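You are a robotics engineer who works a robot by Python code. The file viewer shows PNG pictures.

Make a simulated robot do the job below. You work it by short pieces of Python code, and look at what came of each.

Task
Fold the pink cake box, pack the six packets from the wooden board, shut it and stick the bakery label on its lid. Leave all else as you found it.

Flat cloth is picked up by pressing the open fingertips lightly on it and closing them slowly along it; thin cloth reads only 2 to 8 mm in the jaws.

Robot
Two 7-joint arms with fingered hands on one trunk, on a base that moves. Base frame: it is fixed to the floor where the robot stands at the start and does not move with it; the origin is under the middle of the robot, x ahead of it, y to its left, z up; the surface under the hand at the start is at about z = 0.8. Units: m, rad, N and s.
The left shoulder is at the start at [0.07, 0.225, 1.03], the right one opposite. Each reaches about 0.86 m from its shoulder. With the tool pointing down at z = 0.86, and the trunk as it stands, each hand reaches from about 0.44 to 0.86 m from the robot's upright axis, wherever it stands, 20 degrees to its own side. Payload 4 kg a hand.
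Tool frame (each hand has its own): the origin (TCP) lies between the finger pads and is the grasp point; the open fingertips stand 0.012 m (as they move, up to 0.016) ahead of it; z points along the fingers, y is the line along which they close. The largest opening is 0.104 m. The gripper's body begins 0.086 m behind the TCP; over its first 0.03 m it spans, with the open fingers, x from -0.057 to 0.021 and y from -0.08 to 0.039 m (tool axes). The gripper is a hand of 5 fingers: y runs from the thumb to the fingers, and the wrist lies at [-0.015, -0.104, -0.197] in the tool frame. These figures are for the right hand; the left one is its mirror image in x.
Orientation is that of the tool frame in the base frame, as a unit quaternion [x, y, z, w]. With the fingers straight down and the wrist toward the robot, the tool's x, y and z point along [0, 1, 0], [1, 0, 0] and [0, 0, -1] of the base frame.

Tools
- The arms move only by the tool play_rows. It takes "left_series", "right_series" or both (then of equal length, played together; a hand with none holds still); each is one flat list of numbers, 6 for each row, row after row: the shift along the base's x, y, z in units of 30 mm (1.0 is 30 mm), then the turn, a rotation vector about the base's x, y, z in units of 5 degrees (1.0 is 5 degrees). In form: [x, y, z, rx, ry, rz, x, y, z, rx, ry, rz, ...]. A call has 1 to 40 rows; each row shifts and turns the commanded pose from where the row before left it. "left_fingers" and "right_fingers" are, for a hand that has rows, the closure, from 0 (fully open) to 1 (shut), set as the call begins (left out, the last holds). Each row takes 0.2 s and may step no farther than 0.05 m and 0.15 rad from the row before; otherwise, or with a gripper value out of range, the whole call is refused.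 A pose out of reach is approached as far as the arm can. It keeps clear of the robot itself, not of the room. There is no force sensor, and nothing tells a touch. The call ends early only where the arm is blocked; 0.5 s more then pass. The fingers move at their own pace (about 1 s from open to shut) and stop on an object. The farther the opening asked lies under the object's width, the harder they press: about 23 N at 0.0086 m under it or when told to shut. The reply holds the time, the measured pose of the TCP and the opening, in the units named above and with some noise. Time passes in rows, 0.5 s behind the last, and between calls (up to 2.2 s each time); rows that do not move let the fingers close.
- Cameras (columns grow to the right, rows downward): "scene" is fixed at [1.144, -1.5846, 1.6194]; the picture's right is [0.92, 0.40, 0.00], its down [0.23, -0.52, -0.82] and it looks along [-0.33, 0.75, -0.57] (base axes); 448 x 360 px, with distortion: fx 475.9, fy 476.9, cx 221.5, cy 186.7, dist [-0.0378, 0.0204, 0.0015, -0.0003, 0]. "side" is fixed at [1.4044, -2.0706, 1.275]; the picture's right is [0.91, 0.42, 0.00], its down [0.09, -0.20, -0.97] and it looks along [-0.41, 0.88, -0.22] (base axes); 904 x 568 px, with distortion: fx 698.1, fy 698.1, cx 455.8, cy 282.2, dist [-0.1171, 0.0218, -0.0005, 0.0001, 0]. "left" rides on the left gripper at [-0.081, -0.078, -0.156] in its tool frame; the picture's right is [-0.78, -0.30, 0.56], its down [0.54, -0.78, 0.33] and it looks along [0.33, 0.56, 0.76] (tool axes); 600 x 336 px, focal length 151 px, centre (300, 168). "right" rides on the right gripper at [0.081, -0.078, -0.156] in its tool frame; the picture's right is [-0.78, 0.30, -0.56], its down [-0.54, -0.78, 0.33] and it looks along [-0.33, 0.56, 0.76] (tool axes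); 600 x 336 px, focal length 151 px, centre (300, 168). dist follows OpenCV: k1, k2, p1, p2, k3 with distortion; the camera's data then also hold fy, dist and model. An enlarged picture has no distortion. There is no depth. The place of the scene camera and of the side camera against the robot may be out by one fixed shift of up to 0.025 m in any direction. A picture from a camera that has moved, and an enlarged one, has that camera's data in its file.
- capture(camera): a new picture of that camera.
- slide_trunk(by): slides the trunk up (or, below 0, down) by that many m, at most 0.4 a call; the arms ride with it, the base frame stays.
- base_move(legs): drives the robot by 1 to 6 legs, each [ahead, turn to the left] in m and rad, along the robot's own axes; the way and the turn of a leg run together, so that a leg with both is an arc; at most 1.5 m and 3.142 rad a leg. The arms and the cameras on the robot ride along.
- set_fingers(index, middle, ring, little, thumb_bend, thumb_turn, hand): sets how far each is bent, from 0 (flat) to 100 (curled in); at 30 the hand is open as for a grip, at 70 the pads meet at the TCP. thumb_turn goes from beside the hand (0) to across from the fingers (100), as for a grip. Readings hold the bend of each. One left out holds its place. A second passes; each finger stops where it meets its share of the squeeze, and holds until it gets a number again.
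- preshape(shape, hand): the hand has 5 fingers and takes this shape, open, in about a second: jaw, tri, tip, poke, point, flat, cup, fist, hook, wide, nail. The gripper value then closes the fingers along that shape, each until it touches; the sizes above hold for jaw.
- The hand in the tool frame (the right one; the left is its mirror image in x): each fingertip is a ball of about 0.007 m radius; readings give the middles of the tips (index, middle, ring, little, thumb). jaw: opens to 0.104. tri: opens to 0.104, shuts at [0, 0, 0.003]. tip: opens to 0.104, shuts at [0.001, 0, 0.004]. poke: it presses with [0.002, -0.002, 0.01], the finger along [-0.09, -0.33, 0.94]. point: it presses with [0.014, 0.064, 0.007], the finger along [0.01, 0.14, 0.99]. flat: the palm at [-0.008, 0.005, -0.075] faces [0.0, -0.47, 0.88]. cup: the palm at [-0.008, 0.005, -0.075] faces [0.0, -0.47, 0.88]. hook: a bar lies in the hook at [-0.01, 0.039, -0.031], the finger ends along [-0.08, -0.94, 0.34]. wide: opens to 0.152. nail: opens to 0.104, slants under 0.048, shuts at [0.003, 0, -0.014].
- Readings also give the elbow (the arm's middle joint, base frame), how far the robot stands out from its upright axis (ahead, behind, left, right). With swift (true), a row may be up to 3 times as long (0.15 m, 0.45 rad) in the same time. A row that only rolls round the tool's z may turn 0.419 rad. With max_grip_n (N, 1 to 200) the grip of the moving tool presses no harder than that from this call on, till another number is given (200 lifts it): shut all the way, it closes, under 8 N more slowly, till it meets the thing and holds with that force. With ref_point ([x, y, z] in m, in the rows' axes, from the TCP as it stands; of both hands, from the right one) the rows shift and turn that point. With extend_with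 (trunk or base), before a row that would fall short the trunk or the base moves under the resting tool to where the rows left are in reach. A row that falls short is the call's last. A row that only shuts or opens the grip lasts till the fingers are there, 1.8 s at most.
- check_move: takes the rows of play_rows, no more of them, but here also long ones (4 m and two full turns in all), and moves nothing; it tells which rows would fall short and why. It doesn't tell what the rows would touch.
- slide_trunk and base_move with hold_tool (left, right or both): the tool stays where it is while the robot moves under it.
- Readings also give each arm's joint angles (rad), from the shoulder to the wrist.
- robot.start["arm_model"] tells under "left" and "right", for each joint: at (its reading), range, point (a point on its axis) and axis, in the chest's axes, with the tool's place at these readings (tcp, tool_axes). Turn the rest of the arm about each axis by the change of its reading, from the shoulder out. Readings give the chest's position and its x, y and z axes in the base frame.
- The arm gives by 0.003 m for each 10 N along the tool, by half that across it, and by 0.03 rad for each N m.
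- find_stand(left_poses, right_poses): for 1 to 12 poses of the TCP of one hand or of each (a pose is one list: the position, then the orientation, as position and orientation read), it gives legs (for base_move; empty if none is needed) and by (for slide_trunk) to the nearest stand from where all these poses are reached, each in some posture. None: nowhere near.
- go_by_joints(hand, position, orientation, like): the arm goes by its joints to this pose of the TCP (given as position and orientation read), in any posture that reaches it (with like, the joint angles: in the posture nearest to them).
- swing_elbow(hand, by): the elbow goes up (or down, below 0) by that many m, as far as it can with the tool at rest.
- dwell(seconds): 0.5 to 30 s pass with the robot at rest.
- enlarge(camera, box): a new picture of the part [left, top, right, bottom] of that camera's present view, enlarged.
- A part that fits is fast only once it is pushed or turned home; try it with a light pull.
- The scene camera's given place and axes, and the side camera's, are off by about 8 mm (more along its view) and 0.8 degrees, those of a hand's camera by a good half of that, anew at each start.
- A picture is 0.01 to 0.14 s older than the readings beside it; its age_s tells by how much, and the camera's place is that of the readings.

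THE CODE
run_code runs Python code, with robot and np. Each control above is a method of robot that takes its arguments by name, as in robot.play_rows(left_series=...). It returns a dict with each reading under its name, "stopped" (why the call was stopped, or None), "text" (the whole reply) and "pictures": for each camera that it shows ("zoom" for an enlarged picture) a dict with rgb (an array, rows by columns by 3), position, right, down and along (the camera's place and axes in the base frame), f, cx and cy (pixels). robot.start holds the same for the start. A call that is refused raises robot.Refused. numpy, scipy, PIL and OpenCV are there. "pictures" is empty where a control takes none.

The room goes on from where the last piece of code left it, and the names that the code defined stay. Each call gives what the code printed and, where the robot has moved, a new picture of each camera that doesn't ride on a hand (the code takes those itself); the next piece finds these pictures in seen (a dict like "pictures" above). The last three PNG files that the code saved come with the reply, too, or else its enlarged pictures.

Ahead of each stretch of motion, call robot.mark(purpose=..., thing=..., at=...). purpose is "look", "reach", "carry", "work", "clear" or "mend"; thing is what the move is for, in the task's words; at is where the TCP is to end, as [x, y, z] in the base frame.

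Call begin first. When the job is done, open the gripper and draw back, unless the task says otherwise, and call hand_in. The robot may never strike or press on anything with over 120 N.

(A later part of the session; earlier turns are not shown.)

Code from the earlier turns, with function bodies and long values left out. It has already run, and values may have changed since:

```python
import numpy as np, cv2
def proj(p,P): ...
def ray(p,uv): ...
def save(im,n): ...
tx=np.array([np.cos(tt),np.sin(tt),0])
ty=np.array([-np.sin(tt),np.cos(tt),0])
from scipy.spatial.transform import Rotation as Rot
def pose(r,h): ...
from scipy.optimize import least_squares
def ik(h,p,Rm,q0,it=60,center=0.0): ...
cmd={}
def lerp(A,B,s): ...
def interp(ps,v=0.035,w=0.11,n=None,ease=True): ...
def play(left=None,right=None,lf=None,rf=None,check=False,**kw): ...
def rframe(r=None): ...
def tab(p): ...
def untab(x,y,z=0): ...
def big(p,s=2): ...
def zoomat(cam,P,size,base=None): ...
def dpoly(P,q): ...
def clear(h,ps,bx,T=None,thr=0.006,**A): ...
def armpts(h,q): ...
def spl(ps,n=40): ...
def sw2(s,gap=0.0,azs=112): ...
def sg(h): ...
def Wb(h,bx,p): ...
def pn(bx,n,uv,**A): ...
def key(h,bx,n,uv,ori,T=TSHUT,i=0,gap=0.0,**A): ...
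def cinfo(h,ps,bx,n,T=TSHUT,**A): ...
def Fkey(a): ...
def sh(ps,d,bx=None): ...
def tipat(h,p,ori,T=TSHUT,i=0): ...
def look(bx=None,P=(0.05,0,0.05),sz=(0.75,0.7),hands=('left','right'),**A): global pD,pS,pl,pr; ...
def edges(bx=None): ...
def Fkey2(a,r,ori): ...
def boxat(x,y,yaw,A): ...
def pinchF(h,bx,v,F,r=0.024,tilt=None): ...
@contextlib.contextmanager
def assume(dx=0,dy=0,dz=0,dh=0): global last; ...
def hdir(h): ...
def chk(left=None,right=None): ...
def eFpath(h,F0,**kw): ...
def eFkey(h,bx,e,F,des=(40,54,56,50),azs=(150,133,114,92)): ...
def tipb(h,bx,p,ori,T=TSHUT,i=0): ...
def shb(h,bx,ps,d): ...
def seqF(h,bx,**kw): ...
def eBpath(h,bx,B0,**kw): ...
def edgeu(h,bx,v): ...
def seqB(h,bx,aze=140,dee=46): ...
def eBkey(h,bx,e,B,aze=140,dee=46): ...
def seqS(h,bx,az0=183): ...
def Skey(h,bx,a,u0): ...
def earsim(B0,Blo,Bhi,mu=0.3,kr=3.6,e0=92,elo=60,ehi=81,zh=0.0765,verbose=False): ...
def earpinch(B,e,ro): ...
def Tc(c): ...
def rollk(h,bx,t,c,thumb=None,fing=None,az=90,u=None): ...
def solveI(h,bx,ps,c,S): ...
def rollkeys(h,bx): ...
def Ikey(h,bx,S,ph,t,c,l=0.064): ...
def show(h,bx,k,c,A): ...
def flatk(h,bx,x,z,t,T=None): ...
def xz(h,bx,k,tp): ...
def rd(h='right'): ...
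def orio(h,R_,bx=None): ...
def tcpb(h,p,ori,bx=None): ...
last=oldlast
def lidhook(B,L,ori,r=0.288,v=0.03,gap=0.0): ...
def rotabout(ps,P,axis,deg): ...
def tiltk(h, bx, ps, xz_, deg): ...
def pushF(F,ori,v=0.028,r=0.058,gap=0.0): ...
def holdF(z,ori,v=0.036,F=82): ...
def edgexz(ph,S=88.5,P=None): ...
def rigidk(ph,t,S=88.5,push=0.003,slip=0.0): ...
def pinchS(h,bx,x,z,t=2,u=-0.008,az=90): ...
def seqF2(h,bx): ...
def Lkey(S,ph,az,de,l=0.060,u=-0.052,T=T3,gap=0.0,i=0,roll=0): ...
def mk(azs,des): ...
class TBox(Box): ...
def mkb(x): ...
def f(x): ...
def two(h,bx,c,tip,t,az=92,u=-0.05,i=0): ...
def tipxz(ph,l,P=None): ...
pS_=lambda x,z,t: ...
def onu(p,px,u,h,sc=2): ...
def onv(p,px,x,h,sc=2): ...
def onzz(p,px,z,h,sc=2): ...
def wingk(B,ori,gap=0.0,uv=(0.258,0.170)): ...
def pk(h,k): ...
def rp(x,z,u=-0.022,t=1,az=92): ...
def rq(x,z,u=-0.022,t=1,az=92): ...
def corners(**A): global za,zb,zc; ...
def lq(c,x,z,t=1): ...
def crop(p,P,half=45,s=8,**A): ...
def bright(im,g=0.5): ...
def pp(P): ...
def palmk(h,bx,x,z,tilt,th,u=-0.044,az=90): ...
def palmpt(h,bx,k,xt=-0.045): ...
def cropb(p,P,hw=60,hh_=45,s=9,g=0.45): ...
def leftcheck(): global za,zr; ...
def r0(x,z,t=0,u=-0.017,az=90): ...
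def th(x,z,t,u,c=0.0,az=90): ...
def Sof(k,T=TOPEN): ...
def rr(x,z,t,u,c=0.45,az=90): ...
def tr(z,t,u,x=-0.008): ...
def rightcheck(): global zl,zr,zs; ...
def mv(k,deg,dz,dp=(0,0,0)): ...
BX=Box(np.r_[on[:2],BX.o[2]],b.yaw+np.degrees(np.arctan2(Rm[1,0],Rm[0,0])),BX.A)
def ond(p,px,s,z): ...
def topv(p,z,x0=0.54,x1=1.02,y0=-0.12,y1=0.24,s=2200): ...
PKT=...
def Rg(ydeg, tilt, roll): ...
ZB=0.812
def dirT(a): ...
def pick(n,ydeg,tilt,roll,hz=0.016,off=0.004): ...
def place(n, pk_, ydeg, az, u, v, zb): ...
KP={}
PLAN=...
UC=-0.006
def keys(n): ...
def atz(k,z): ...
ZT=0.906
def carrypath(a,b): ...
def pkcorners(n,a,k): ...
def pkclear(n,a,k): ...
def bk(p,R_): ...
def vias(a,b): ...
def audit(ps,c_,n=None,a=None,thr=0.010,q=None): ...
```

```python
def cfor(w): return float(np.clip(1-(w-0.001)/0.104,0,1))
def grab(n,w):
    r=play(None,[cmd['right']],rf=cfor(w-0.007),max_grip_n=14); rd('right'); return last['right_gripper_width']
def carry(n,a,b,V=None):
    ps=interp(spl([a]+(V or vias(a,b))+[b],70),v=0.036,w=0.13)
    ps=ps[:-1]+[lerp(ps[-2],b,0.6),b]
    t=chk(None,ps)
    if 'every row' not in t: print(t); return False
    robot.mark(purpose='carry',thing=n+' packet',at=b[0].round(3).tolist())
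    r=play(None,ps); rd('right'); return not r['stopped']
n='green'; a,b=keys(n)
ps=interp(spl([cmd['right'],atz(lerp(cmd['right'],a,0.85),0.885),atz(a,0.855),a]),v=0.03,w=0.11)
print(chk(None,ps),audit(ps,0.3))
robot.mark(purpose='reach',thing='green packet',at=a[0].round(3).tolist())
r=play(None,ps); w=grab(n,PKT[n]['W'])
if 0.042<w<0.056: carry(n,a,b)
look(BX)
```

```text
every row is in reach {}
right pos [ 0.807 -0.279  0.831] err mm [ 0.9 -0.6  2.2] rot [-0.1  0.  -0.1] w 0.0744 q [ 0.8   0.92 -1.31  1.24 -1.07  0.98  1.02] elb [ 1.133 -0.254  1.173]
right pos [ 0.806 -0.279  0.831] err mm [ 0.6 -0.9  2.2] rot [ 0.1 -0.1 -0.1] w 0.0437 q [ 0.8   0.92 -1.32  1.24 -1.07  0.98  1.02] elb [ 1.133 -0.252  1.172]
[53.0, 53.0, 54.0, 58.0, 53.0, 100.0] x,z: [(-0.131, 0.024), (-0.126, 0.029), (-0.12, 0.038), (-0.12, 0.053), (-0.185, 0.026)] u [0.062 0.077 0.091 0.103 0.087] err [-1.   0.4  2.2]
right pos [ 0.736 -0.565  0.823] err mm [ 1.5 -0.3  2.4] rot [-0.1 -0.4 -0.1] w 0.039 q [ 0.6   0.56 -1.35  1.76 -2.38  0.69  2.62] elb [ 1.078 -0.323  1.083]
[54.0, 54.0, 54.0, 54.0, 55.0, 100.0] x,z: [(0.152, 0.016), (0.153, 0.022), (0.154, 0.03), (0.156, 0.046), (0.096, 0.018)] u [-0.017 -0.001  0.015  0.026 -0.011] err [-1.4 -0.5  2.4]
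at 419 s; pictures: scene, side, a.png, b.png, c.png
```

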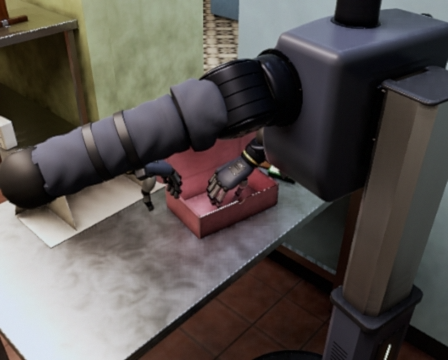

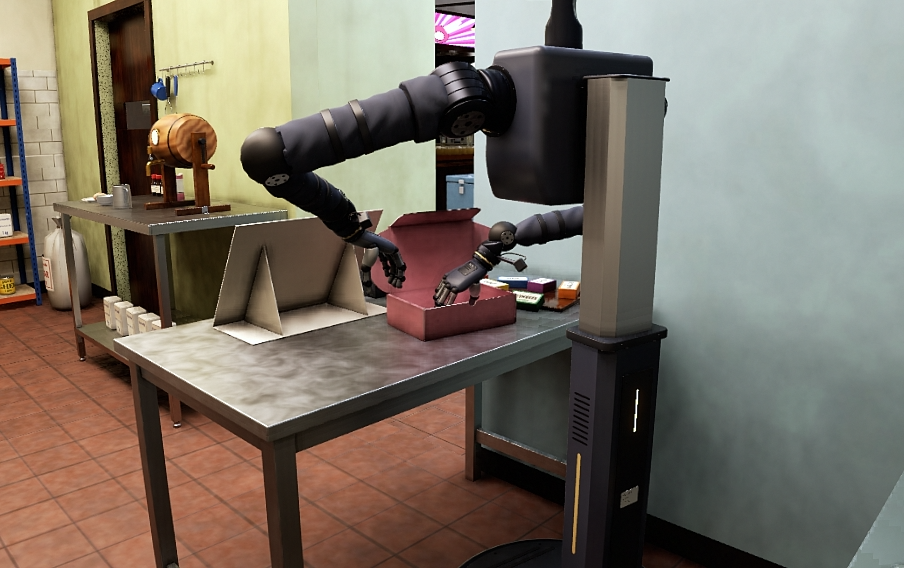

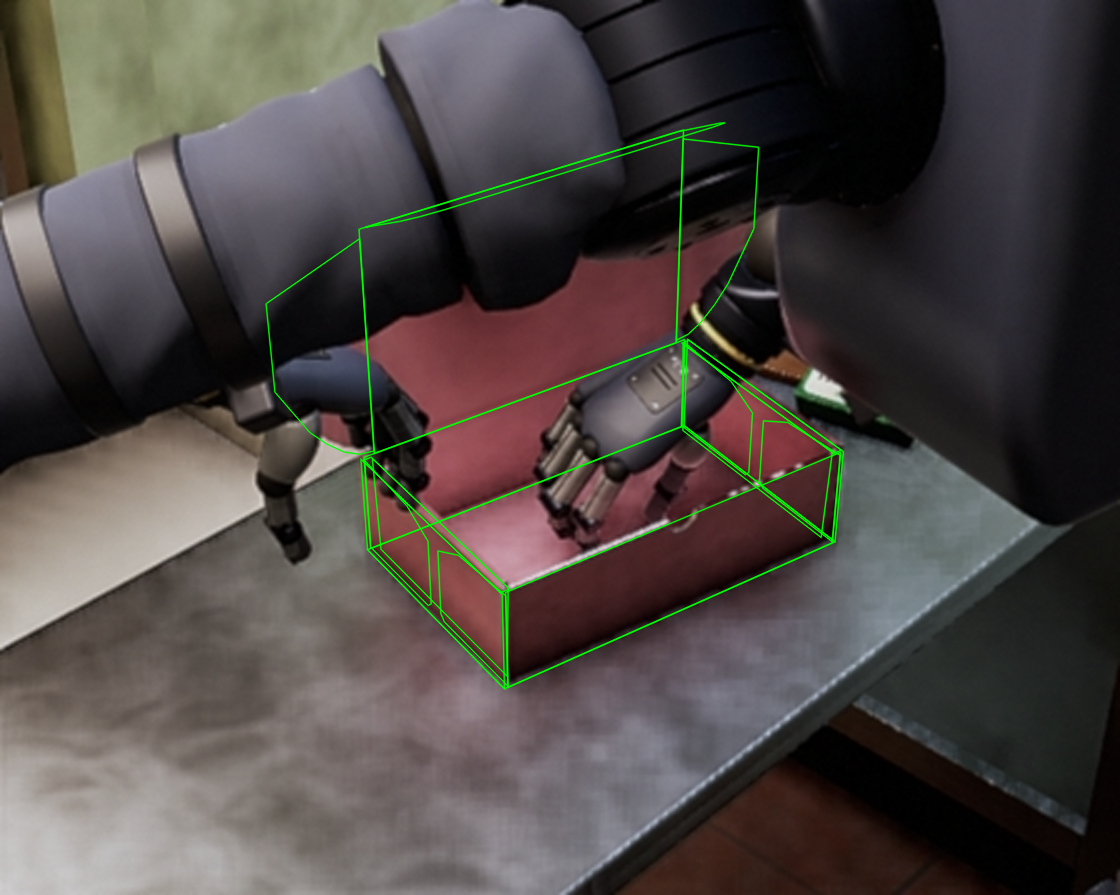

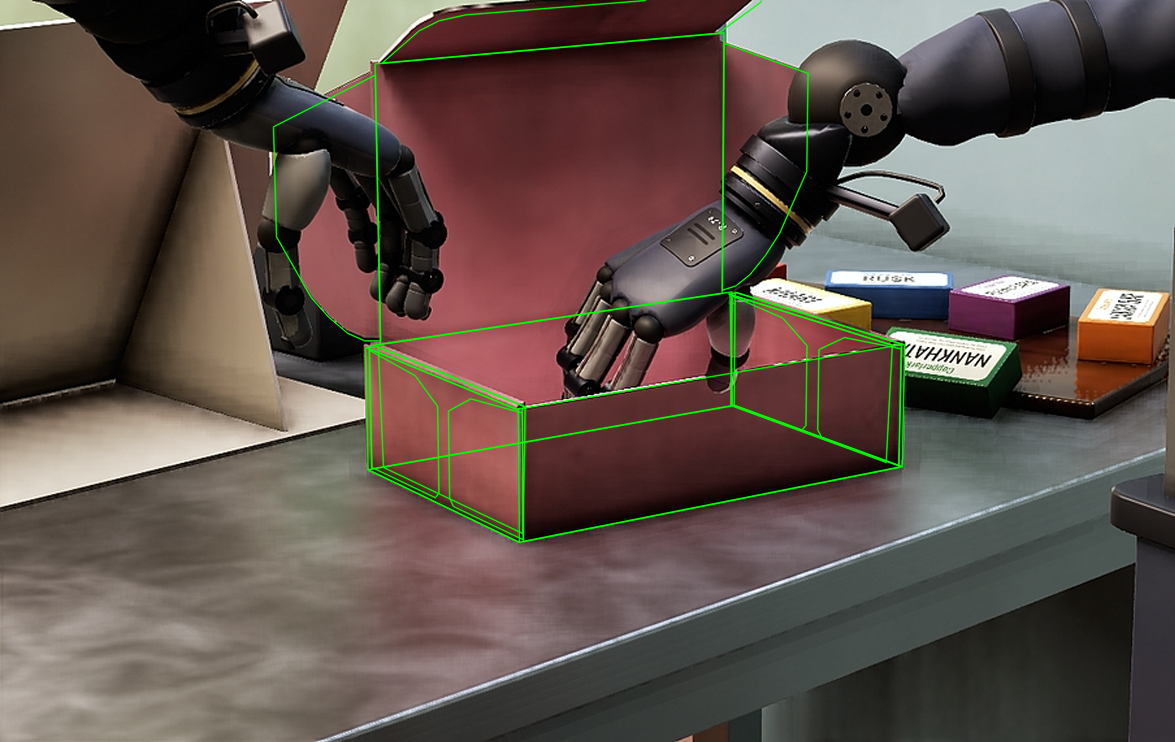

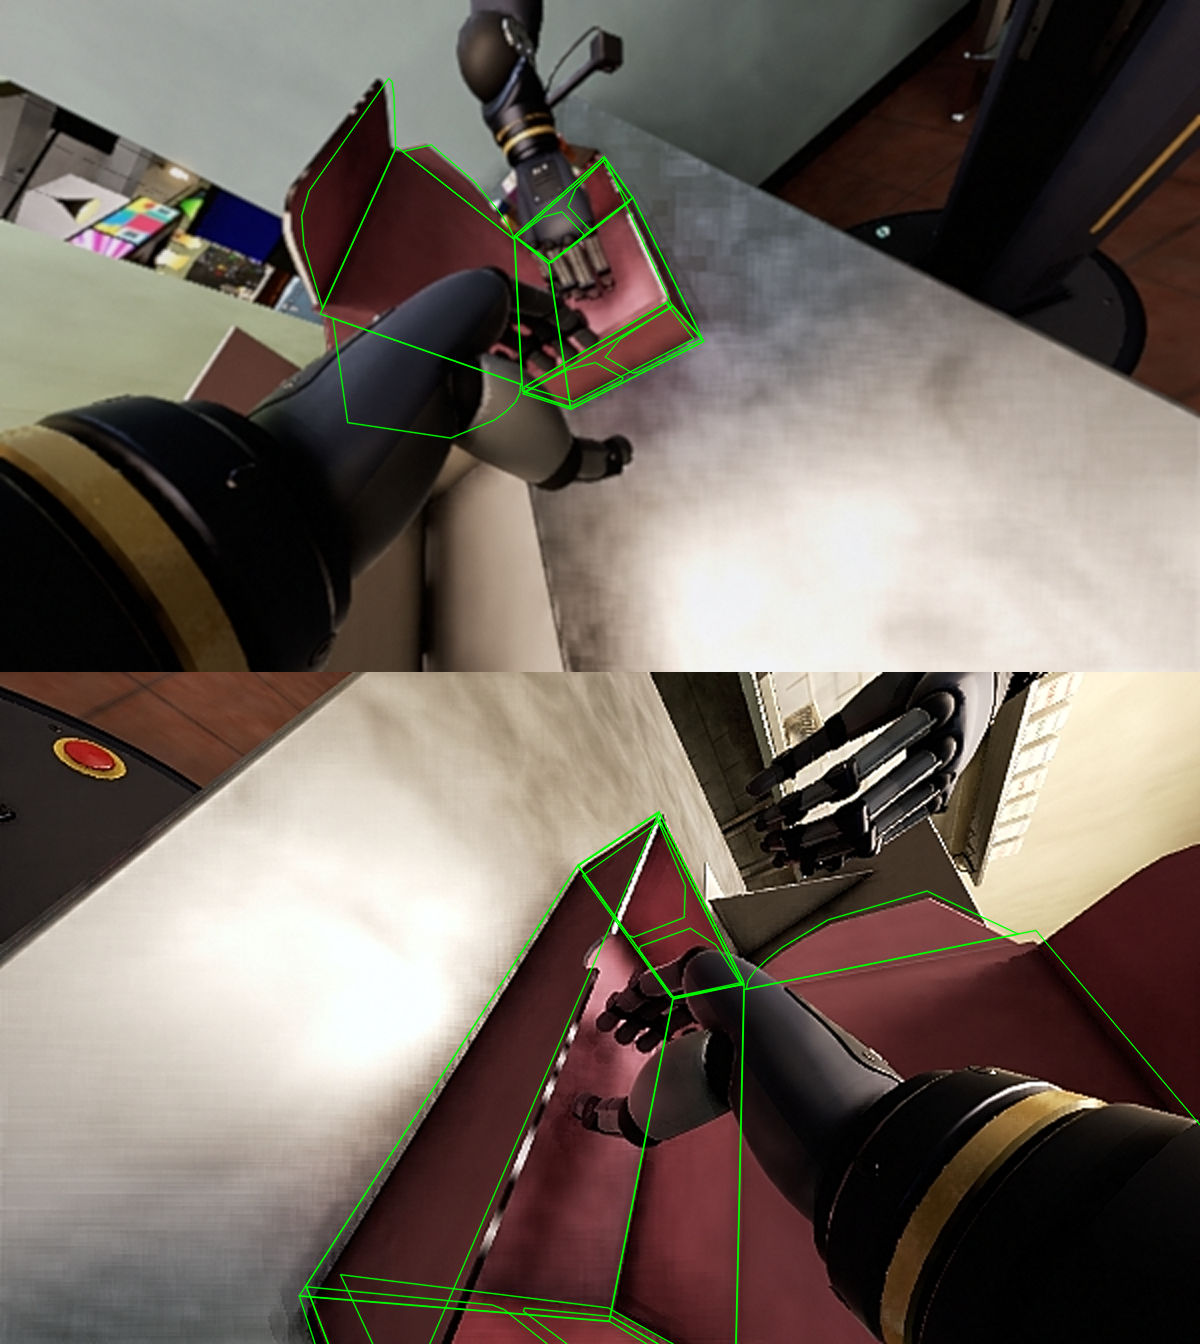

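```python
zs=zoomat('side',untab(0.80,0.0,0.83),0.1); save(big(zs,1.3),'a')
zc=zoomat('scene',untab(0.88,-0.06,0.83),0.1); save(big(zc,2.2),'b')
save(topv(zs,0.837),'c')
```

```text
at 419 s; pictures: a.png, b.png, c.png
```

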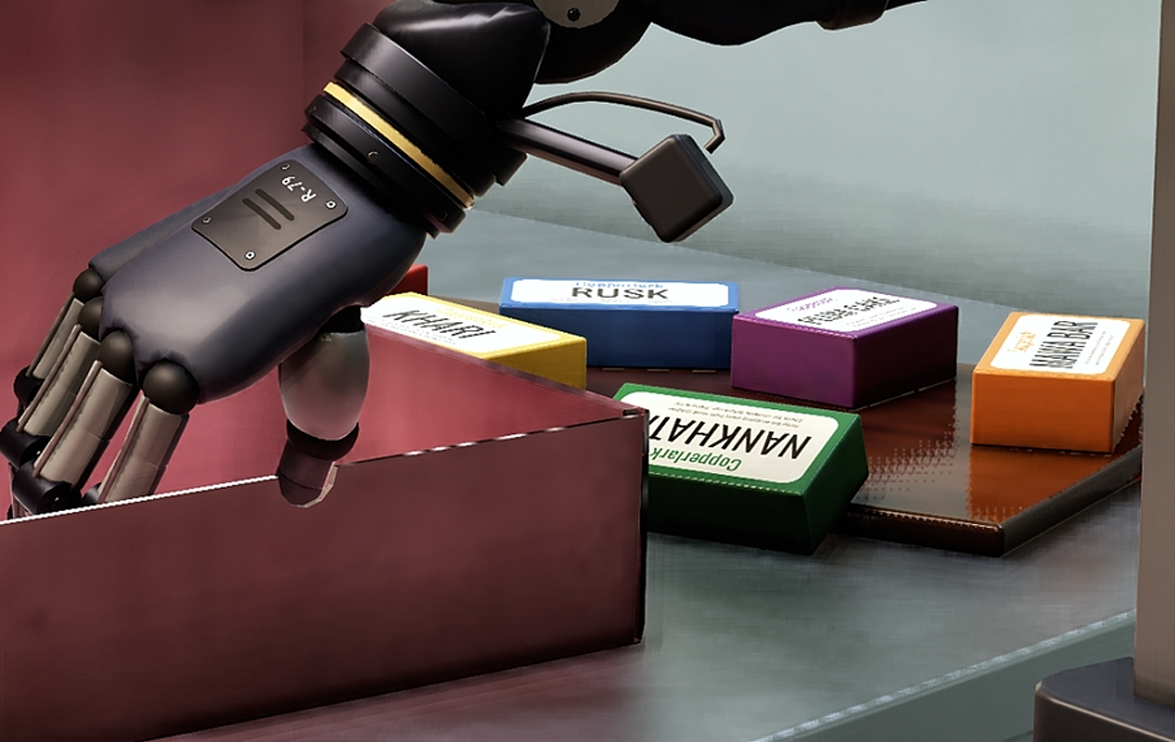

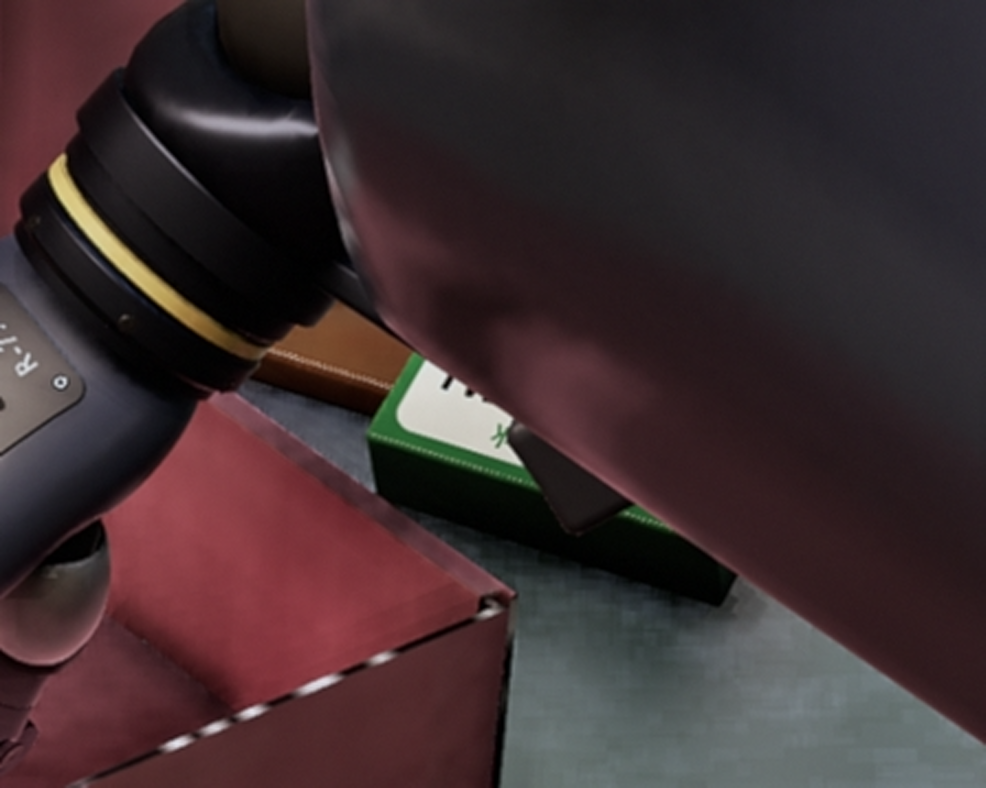

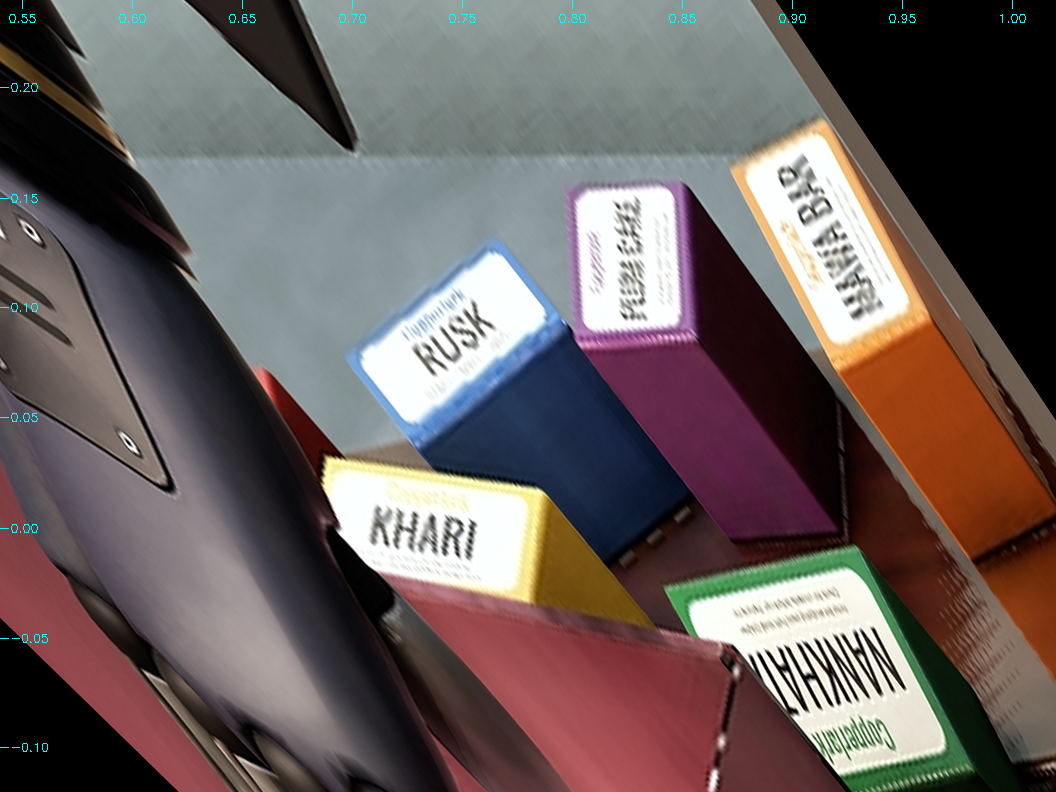

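```python
TB=np.array([tx,ty,[0,0,1.]]).T
def fitcub(obs,x0,dims,free=(0,1,2,3,4,5)):
    x0=np.array(x0,float)
    def mk(x):
        y=x0.copy(); y[list(free)]=x; return np.array(untab(y[0],y[1],y[2])),TB@Rot.from_euler('ZYX',y[3:],degrees=True).as_matrix(),y
    def f(x):
        C,R_,_=mk(x); o=[]
        for p,sc,px,s_ in obs:
            O_,d=ray(p,(np.array(px,float)-(sc-1)/2)/sc); o+=list(np.cross(C+R_@(np.array(s_)*np.array(dims)/2)-O_,d)*1000)
        return o
    s=least_squares(f,x0[list(free)],x_scale=np.array([.001,.001,.001,1,1,1])[list(free)]); C,R_,y=mk(s.x); print(y.round(4),np.linalg.norm(s.fun.reshape(-1,3),axis=1).round(1)); return C,R_
obs=[(zs,1.3,(624,383),(-1,1,1)),(zs,1.3,(859,415),(1,1,1)),(zs,1.3,(803,494),(1,-1,1)),(zs,1.3,(809,553),(1,-1,-1)),(zs,1.3,(868,472),(1,1,-1)),(zc,2.2,(367,437),(-1,-1,1)),(zc,2.2,(375,492),(-1,-1,-1)),(zc,2.2,(720,604),(1,-1,-1))]
Cg,Rgn=fitcub(obs,[0.9,-0.04,0.82,10,0,18],(0.0895,0.05,0.025))
print(BX.loc(Cg),[round(float((Cg+Rgn@np.array([i*0.045,-0.025,-0.0125]))[2]),4) for i in (-1,1)])
```

```text
[ 0.901 -0.051  0.821 12.875 -0.294 21.545] [0.2 0.9 0.4 1.2 0.7 1.5 1.  0.1]
[ 0.019 -0.248  0.019] [0.7999, 0.8004]
at 419 s; pictures: none, as the robot has not moved
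```

```python
ROLL=10
for n in PLAN:
    p=list(PLAN[n]); 
    if n!='blue': p[2]=ROLL
    PLAN[n]=tuple(p)
HZ=0.0145
def keys(n):
    yd,t,ro,az,v,zb,off=PLAN[n]; a=pick(n,yd,t,ro,HZ,off); return a,place(n,a,yd,az,UC,v,zb+0.001)
def vias(a,b):
    la,lb=BX.loc(a[0]),BX.loc(b[0]); R_=lambda f: lerp(a,b,f)[1]; V=[atz(a,a[0][2]+0.022)]
    if la[0]>0.15:
        V+=[bk((la[0]-0.03,min(la[1]-0.012,-0.29),0.078),R_(0.04)),bk((0.10,min(la[1],-0.30),0.098),R_(0.3)),bk((-0.005,-0.25,0.105),R_(0.65))]
    elif la[1]<-0.35:
        V+=[bk((la[0]-0.015,la[1]+0.03,0.08),R_(0.08)),bk((-0.005,-0.27,0.104),R_(0.6))]
    else:
        V+=[bk((la[0]-0.02,la[1]+0.008,0.07),R_(0.3)),bk((-0.015,-0.215,0.10),R_(0.7))]
    V+=[bk((-0.034,-0.15,0.106),R_(0.94))]
    if lb[1]>-0.03: V+=[bk((-0.034,min(lb[1]-0.04,-0.06),0.103),R_(1))]
    V+=[bk((lb[0]-0.010,lb[1]-0.002,0.094 if lb[1]<-0.03 else 0.080),R_(1)),atz(b,max(b[0][2]+0.016,0.852))]
    return V
# green: re-define it as lying level at its new centre, then tilt the grip with it
PKT['green'].update(c=tuple(tab(Cg)),a=12.9); PLAN['green']=(282.9,0,ROLL,90,-0.007,0.001,0.004)
a0,bG=keys('green'); C0=np.array(untab(*PKT['green']['c'],ZB+0.0125))
aG=rotabout((a0[0]+[0,0,0.0015]+Cg-C0,a0[1]),Cg,dirT(12.9),21.5); bG=(bG[0]+[0,0,0.0015],bG[1])
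print('tips at pick',(aG[0]+Tc(0.33)@aG[1].T)[:,2].round(4),(aG[0]+Tc(0.53)@aG[1].T)[:,2].round(4))
zax=aG[1][:,2]
K=[cmd['right'],atz(cmd['right'],0.86),bk((-0.028,-0.035,0.098),lerp(cmd['right'],aG,0.05)[1]),bk((-0.034,-0.14,0.106),lerp(cmd['right'],aG,0.3)[1]),bk((-0.012,-0.215,0.10),lerp(cmd['right'],aG,0.7)[1]),(aG[0]+[0,0,0.04]-0.3*0.04*np.array(ty),aG[1]),aG]
S_=spl(K,70); psA=interp(S_,v=0.036,w=0.12); print(len(psA),chk(None,psA),audit(S_[::2],0.33))
S2_=spl([aG]+vias(aG,bG)+[bG],70); print(chk(None,psA+interp(S2_)),audit(S2_[::2],0.46,'green',a0))
for n in ['orange','yellow','red','purple']:
    a,b=keys(n); S_=spl([a]+vias(a,b)+[b],70); print(n,audit(S_[::2],0.46,n,a),(a[0]+Tc(0.5)@a[1].T)[:,2].round(4))
```

```text
tips at pick [0.802 0.804 0.81  0.829 0.835] [0.806 0.808 0.814 0.831 0.831]
12 every row is in reach {'S2:f0tip': 9, 'P2:f0tip': 9, 'I2:f0tip': 10}
every row is in reach {'arm:T': 18}
orange {'pk:F': 8, 'arm:T': 17, 'P1:f1': 5, 'I1:f1': 4, 'P1:f2': 9, 'I1:f2': 9} [0.821 0.823 0.83  0.847 0.819]
yellow {'P2:thtip': 6, 'I2:thtip': 6, 'P2:th': 6, 'I2:th': 6} [0.819 0.821 0.827 0.845 0.822]
red {'arm:T': 17, 'P1:f1': 7, 'I1:f1': 7} [0.821 0.823 0.83  0.847 0.819]
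purple {'pk:P2': 12, 'pk:I2': 12, 'P2:thtip': 6, 'I2:thtip': 6, 'P2:th': 7, 'I2:th': 6} [0.819 0.821 0.827 0.845 0.822]
at 419 s; pictures: scene, side
```

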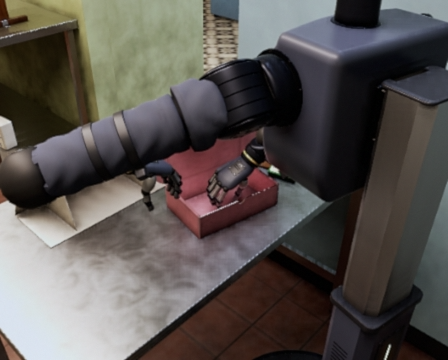

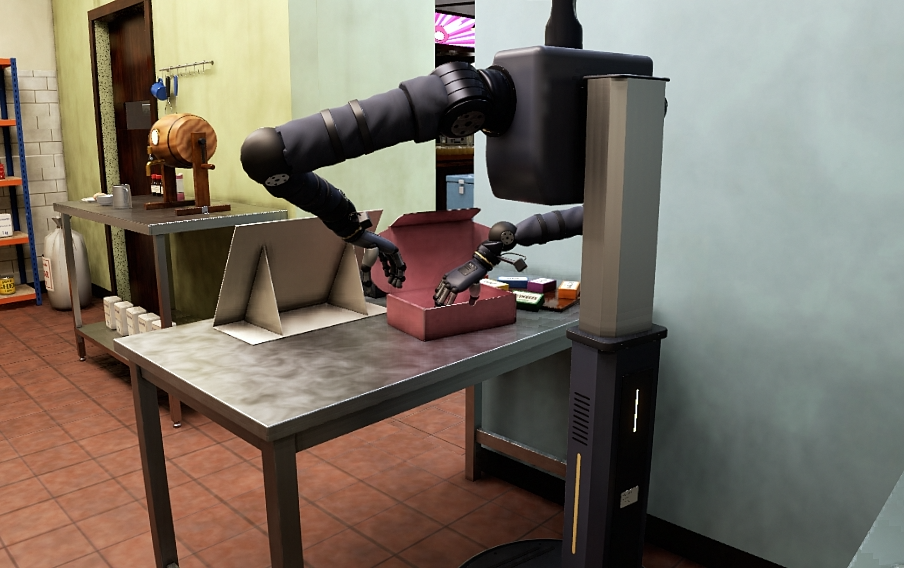

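```python
PLAN['green']=(282.9,7,ROLL,90,-0.007,0.001,0.004)
a0,bG=keys('green')
aG=rotabout((a0[0]+[0,0,0.0035]+Cg-C0,a0[1]),Cg,dirT(12.9),21.5); bG=(bG[0]+[0,0,0.0025],bG[1])
print('tips at pick',(aG[0]+Tc(0.33)@aG[1].T)[:,2].round(4),(aG[0]+Tc(0.53)@aG[1].T)[:,2].round(4),(bG[0]+Tc(0.53)@bG[1].T)[:,2].round(4))
K=[cmd['right'],atz(cmd['right'],0.86),bk((-0.028,-0.035,0.102),lerp(cmd['right'],aG,0.05)[1]),bk((-0.034,-0.14,0.11),lerp(cmd['right'],aG,0.3)[1]),bk((-0.012,-0.215,0.10),lerp(cmd['right'],aG,0.7)[1]),(aG[0]+[0,0,0.04]-0.25*0.04*np.array(ty),aG[1]),aG]
S_=spl(K,70); psA=interp(S_,v=0.036,w=0.12); psA=psA[:-1]+[lerp(psA[-2],aG,0.6),aG]; print(len(psA),chk(None,psA),audit(S_[::2],0.33))
robot.mark(purpose='mend',thing='green packet, which slipped',at=aG[0].round(3).tolist())
r=play(None,psA,rf=0.3); rd('right')
def grab(n,w):
    r=play(None,[cmd['right']],rf=cfor(w-0.017),max_grip_n=20); rd('right'); return last['right_gripper_width']
w=grab('green',0.05)
pr=zoomat('right',cmd['right'][0],0.22); save(big(pr,1.8),'a')
zs=zoomat('side',untab(0.88,-0.05,0.84),0.1); save(big(zs,1.3),'b')
```

```text
tips at pick [0.809 0.81  0.817 0.836 0.832] [0.811 0.813 0.819 0.837 0.829] [0.817 0.819 0.826 0.843 0.811]
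13 every row is in reach {}
right pos [ 0.838 -0.348  0.83 ] err mm [ 0.1 -2.   3.8] rot [-0.1 -0.1  0.2] w 0.0744 q [ 0.8   0.94 -1.39  1.66 -1.67  0.95  1.61] elb [ 1.142 -0.251  1.174]
[42.0, 42.0, 42.0, 42.0, 41.0, 99.0] x,z: [(-0.079, 0.012), (-0.071, 0.015), (-0.062, 0.022), (-0.052, 0.037), (-0.152, 0.037)] u [-0.011  0.005  0.017  0.027  0.033] err [-1.2  1.7  3.8]
right pos [ 0.838 -0.348  0.83 ] err mm [ 0.1 -1.9  3.7] rot [-0.1  0.   0.2] w 0.0443 q [ 0.8   0.94 -1.39  1.66 -1.67  0.95  1.61] elb [ 1.142 -0.251  1.174]
[54.0, 54.0, 54.0, 58.0, 54.0, 100.0] x,z: [(-0.092, 0.017), (-0.084, 0.019), (-0.075, 0.026), (-0.07, 0.04), (-0.141, 0.033)] u [-0.004  0.011  0.025  0.035  0.026] err [-1.1  1.6  3.7]
at 423 s; pictures: scene, side, a.png, b.png
```

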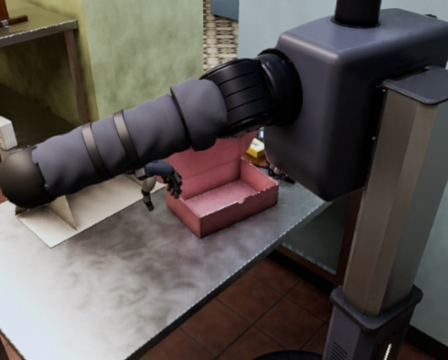

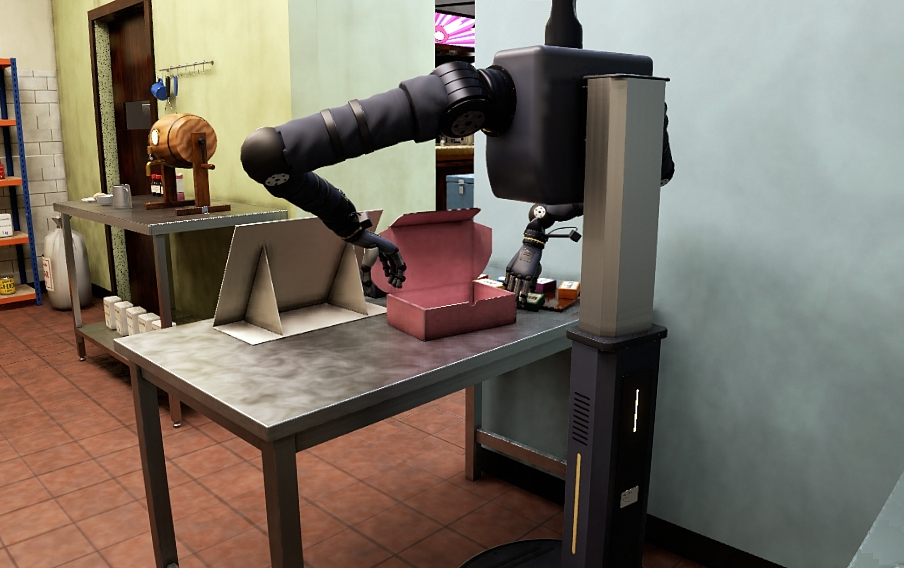

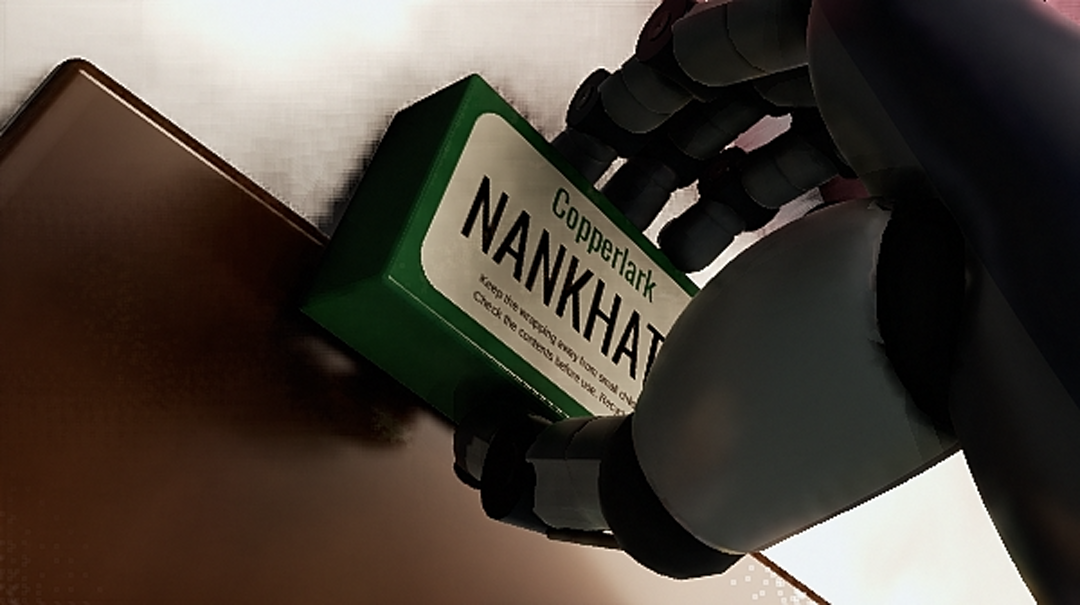

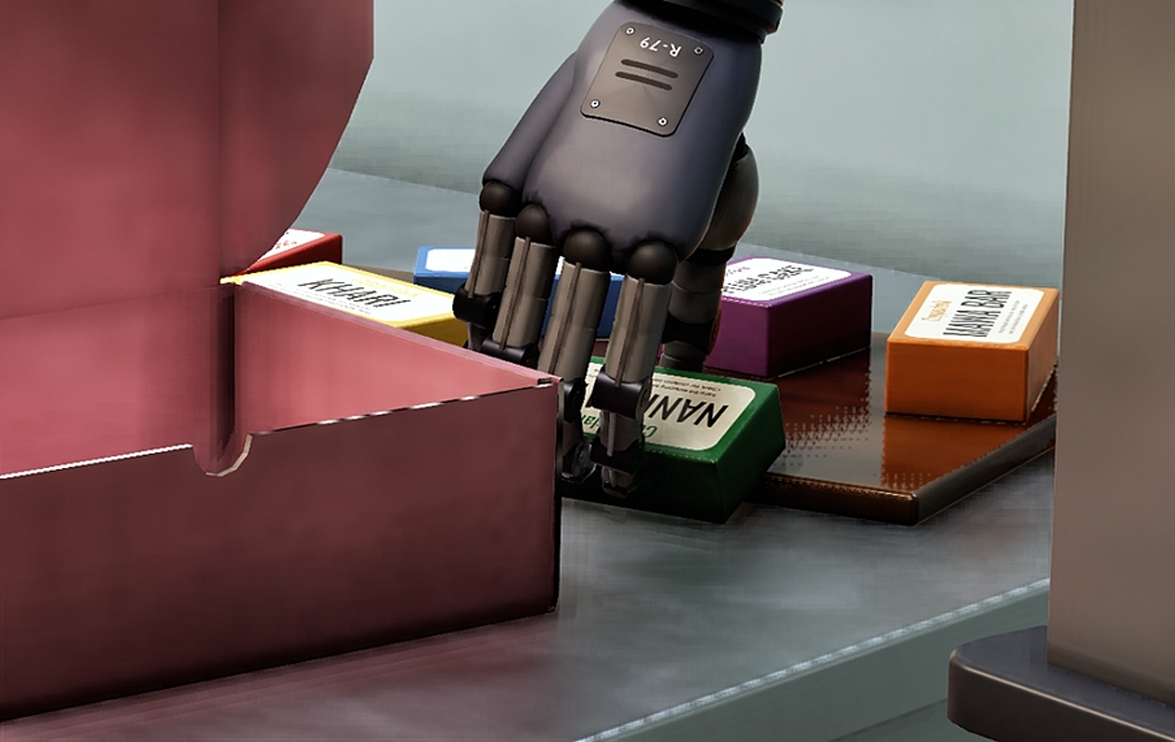

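```python
aG2=(aG[0]+[0,0,-0.0042],aG[1])
robot.mark(purpose='mend',thing='green packet, deeper grip',at=aG2[0].round(3).tolist())
r=play(None,[cmd['right'],aG2],rf=0.42)
w=grab('green',0.05)
bG2=(bG[0]+[0,0,-0.0025],bG[1])
S2_=spl([aG2]+vias(aG2,bG2)+[bG2],70); ps=interp(S2_,v=0.034,w=0.12); ps=ps[:-1]+[lerp(ps[-2],bG2,0.6),bG2]
print(len(ps),chk(None,ps),[pk('right',k)[0] for k in ps[:3]])
robot.mark(purpose='carry',thing='green packet',at=bG2[0].round(3).tolist())
r=play(None,ps[:2]); w2=last['right_gripper_width']
if w2>0.041:
    r=play(None,ps[2:]); rd('right')
pr=zoomat('right',cmd['right'][0],0.25); save(bright(big(pr,1.8),0.6),'a')
zc=zoomat('scene',BX.W((0,0,0.04)),0.35); save(big(zc,2.2),'b')
```

```text
right pos [ 0.84  -0.348  0.823] err mm [ 2.2 -1.9  1.3] rot [-0.1  0.   0.2] w 0.0599 q [ 0.79  0.94 -1.39  1.64 -1.67  0.94  1.6 ] elb [ 1.138 -0.252  1.173]
right pos [ 0.841 -0.348  0.823] err mm [ 2.4 -1.7  1.2] rot [-0.1 -0.1  0.2] w 0.0424 q [ 0.79  0.94 -1.39  1.64 -1.67  0.94  1.6 ] elb [ 1.138 -0.252  1.173]
[53.0, 53.0, 54.0, 57.0, 55.0, 100.0] x,z: [(-0.093, 0.01), (-0.085, 0.013), (-0.076, 0.019), (-0.07, 0.034), (-0.141, 0.025)] u [-0.005  0.009  0.023  0.033  0.024] err [-3.   0.2  1.2]
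15 every row is in reach [[0.014, -0.247, 0.036], [0.004, -0.245, 0.059], [-0.008, -0.236, 0.076]]
right pos [ 0.848 -0.354  0.865] err mm [ 2.3 -0.6  4. ] rot [ 0.1 -0.5 -0.2] w 0.0411 q [ 0.8   1.03 -1.35  1.77 -1.61  0.95  1.69] elb [ 1.162 -0.246  1.192]
right pos [ 0.735 -0.563  0.821] err mm [0.8 1.4 2.7] rot [0.  0.1 0. ] w 0.0403 q [ 0.67  0.59 -1.41  1.67 -2.    0.57  2.4 ] elb [ 1.07  -0.315  1.097]
[53.0, 53.0, 54.0, 58.0, 55.0, 100.0] x,z: [(0.153, 0.018), (0.153, 0.021), (0.152, 0.027), (0.147, 0.041), (0.094, 0.012)] u [-0.015  0.     0.017  0.029 -0.009] err [ 0.1 -1.6  2.7]
at 430 s; pictures: scene, side, a.png, b.png
```

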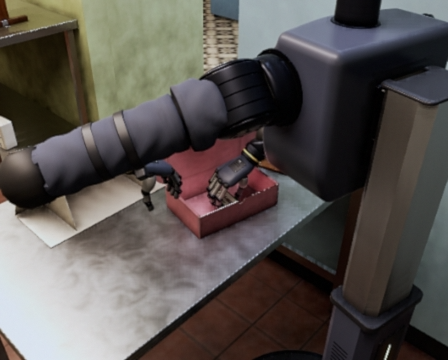

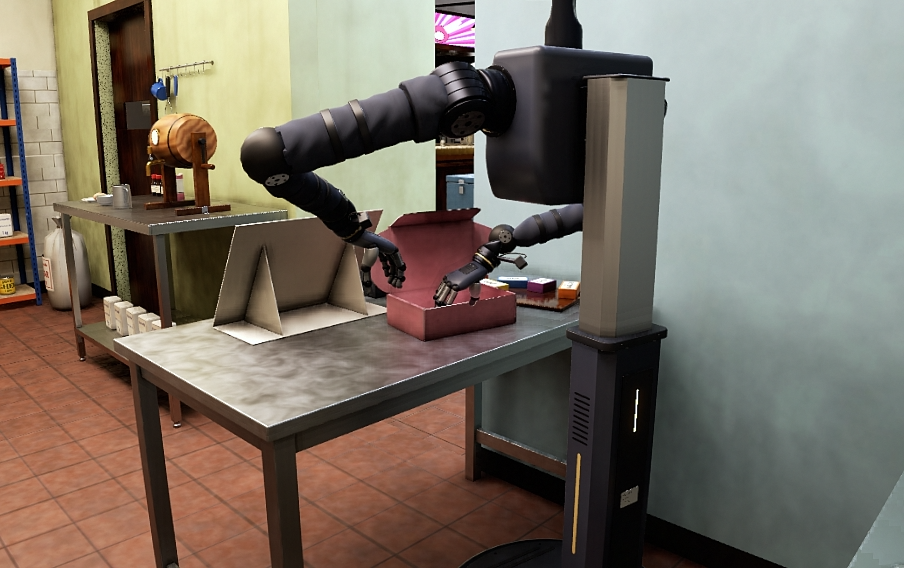

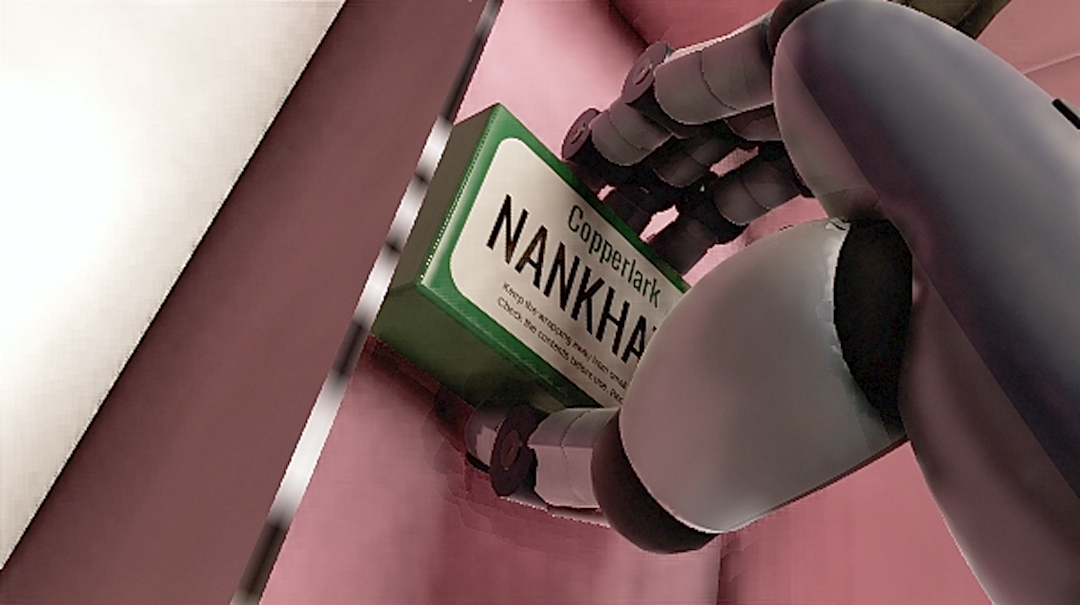

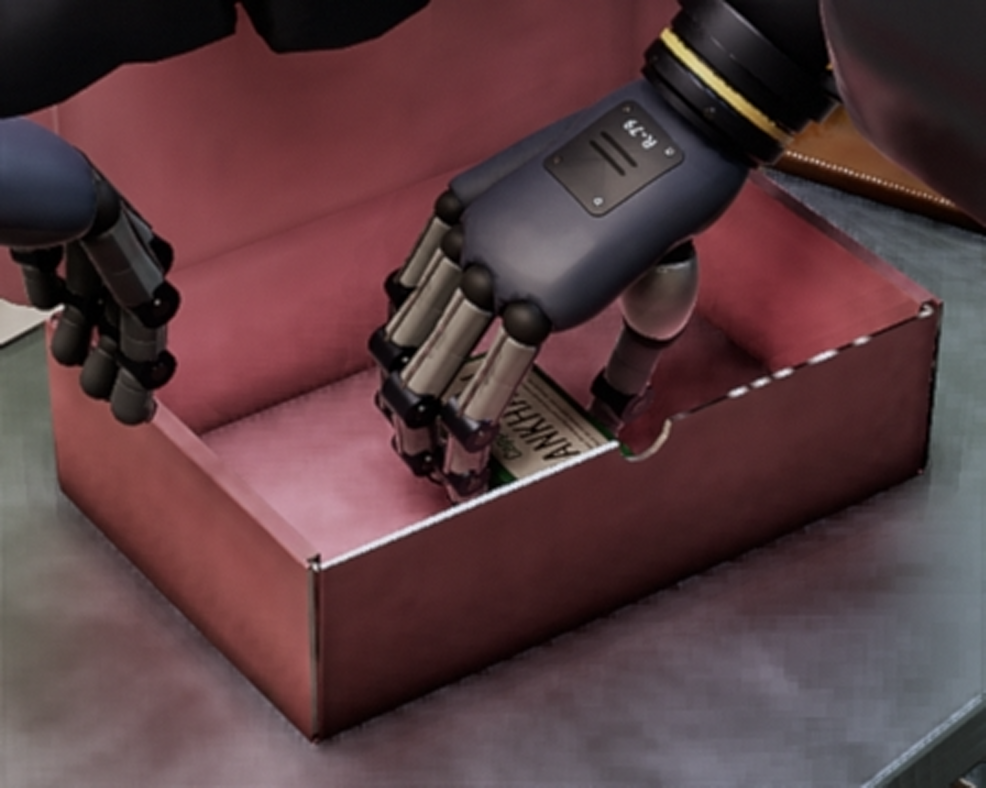

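```python
mP=pose(last,'right')
obs=[(pr,1.8,(498,104),(1,-1,1)),(pr,1.8,(417,286),(1,1,1)),(pr,1.8,(373,333),(1,1,-1))]
aM=(aG2[0]+np.array([0.0024,-0.0017,0.0012]),aG2[1])
Cn=mP[0]+mP[1]@aM[1].T@(Cg-aM[0]); Rn=mP[1]@aM[1].T@Rgn
print('pred',BX.loc(Cn),np.degrees(np.arccos(Rn[2,2])))
def drawcub(p,s,C,R_,dims,im=None,col=(0,255,255)):
    im=big(p,s).copy() if im is None else im
    V=np.array([[i,j,k] for i in(-1,1) for j in(-1,1) for k in(-1,1)])*np.array(dims)/2; q=proj(p,C+V@R_.T)*s+(s-1)/2
    for i in range(8):
        for j in range(i):
            if bin(i^j).count('1')==1: cv2.line(im,tuple(q[i].astype(int)),tuple(q[j].astype(int)),col,1)
    return im
save(drawcub(pr,1.8,Cn,Rn,(0.0895,0.05,0.025),bright(big(pr,1.8),0.6).copy()),'a')
save(drawcub(zc,2.2,Cn,Rn,(0.0895,0.05,0.025)),'b')
```

```text
pred [-0.003 -0.011  0.016] 0.1832844769434587
at 430 s; pictures: a.png, b.png
```

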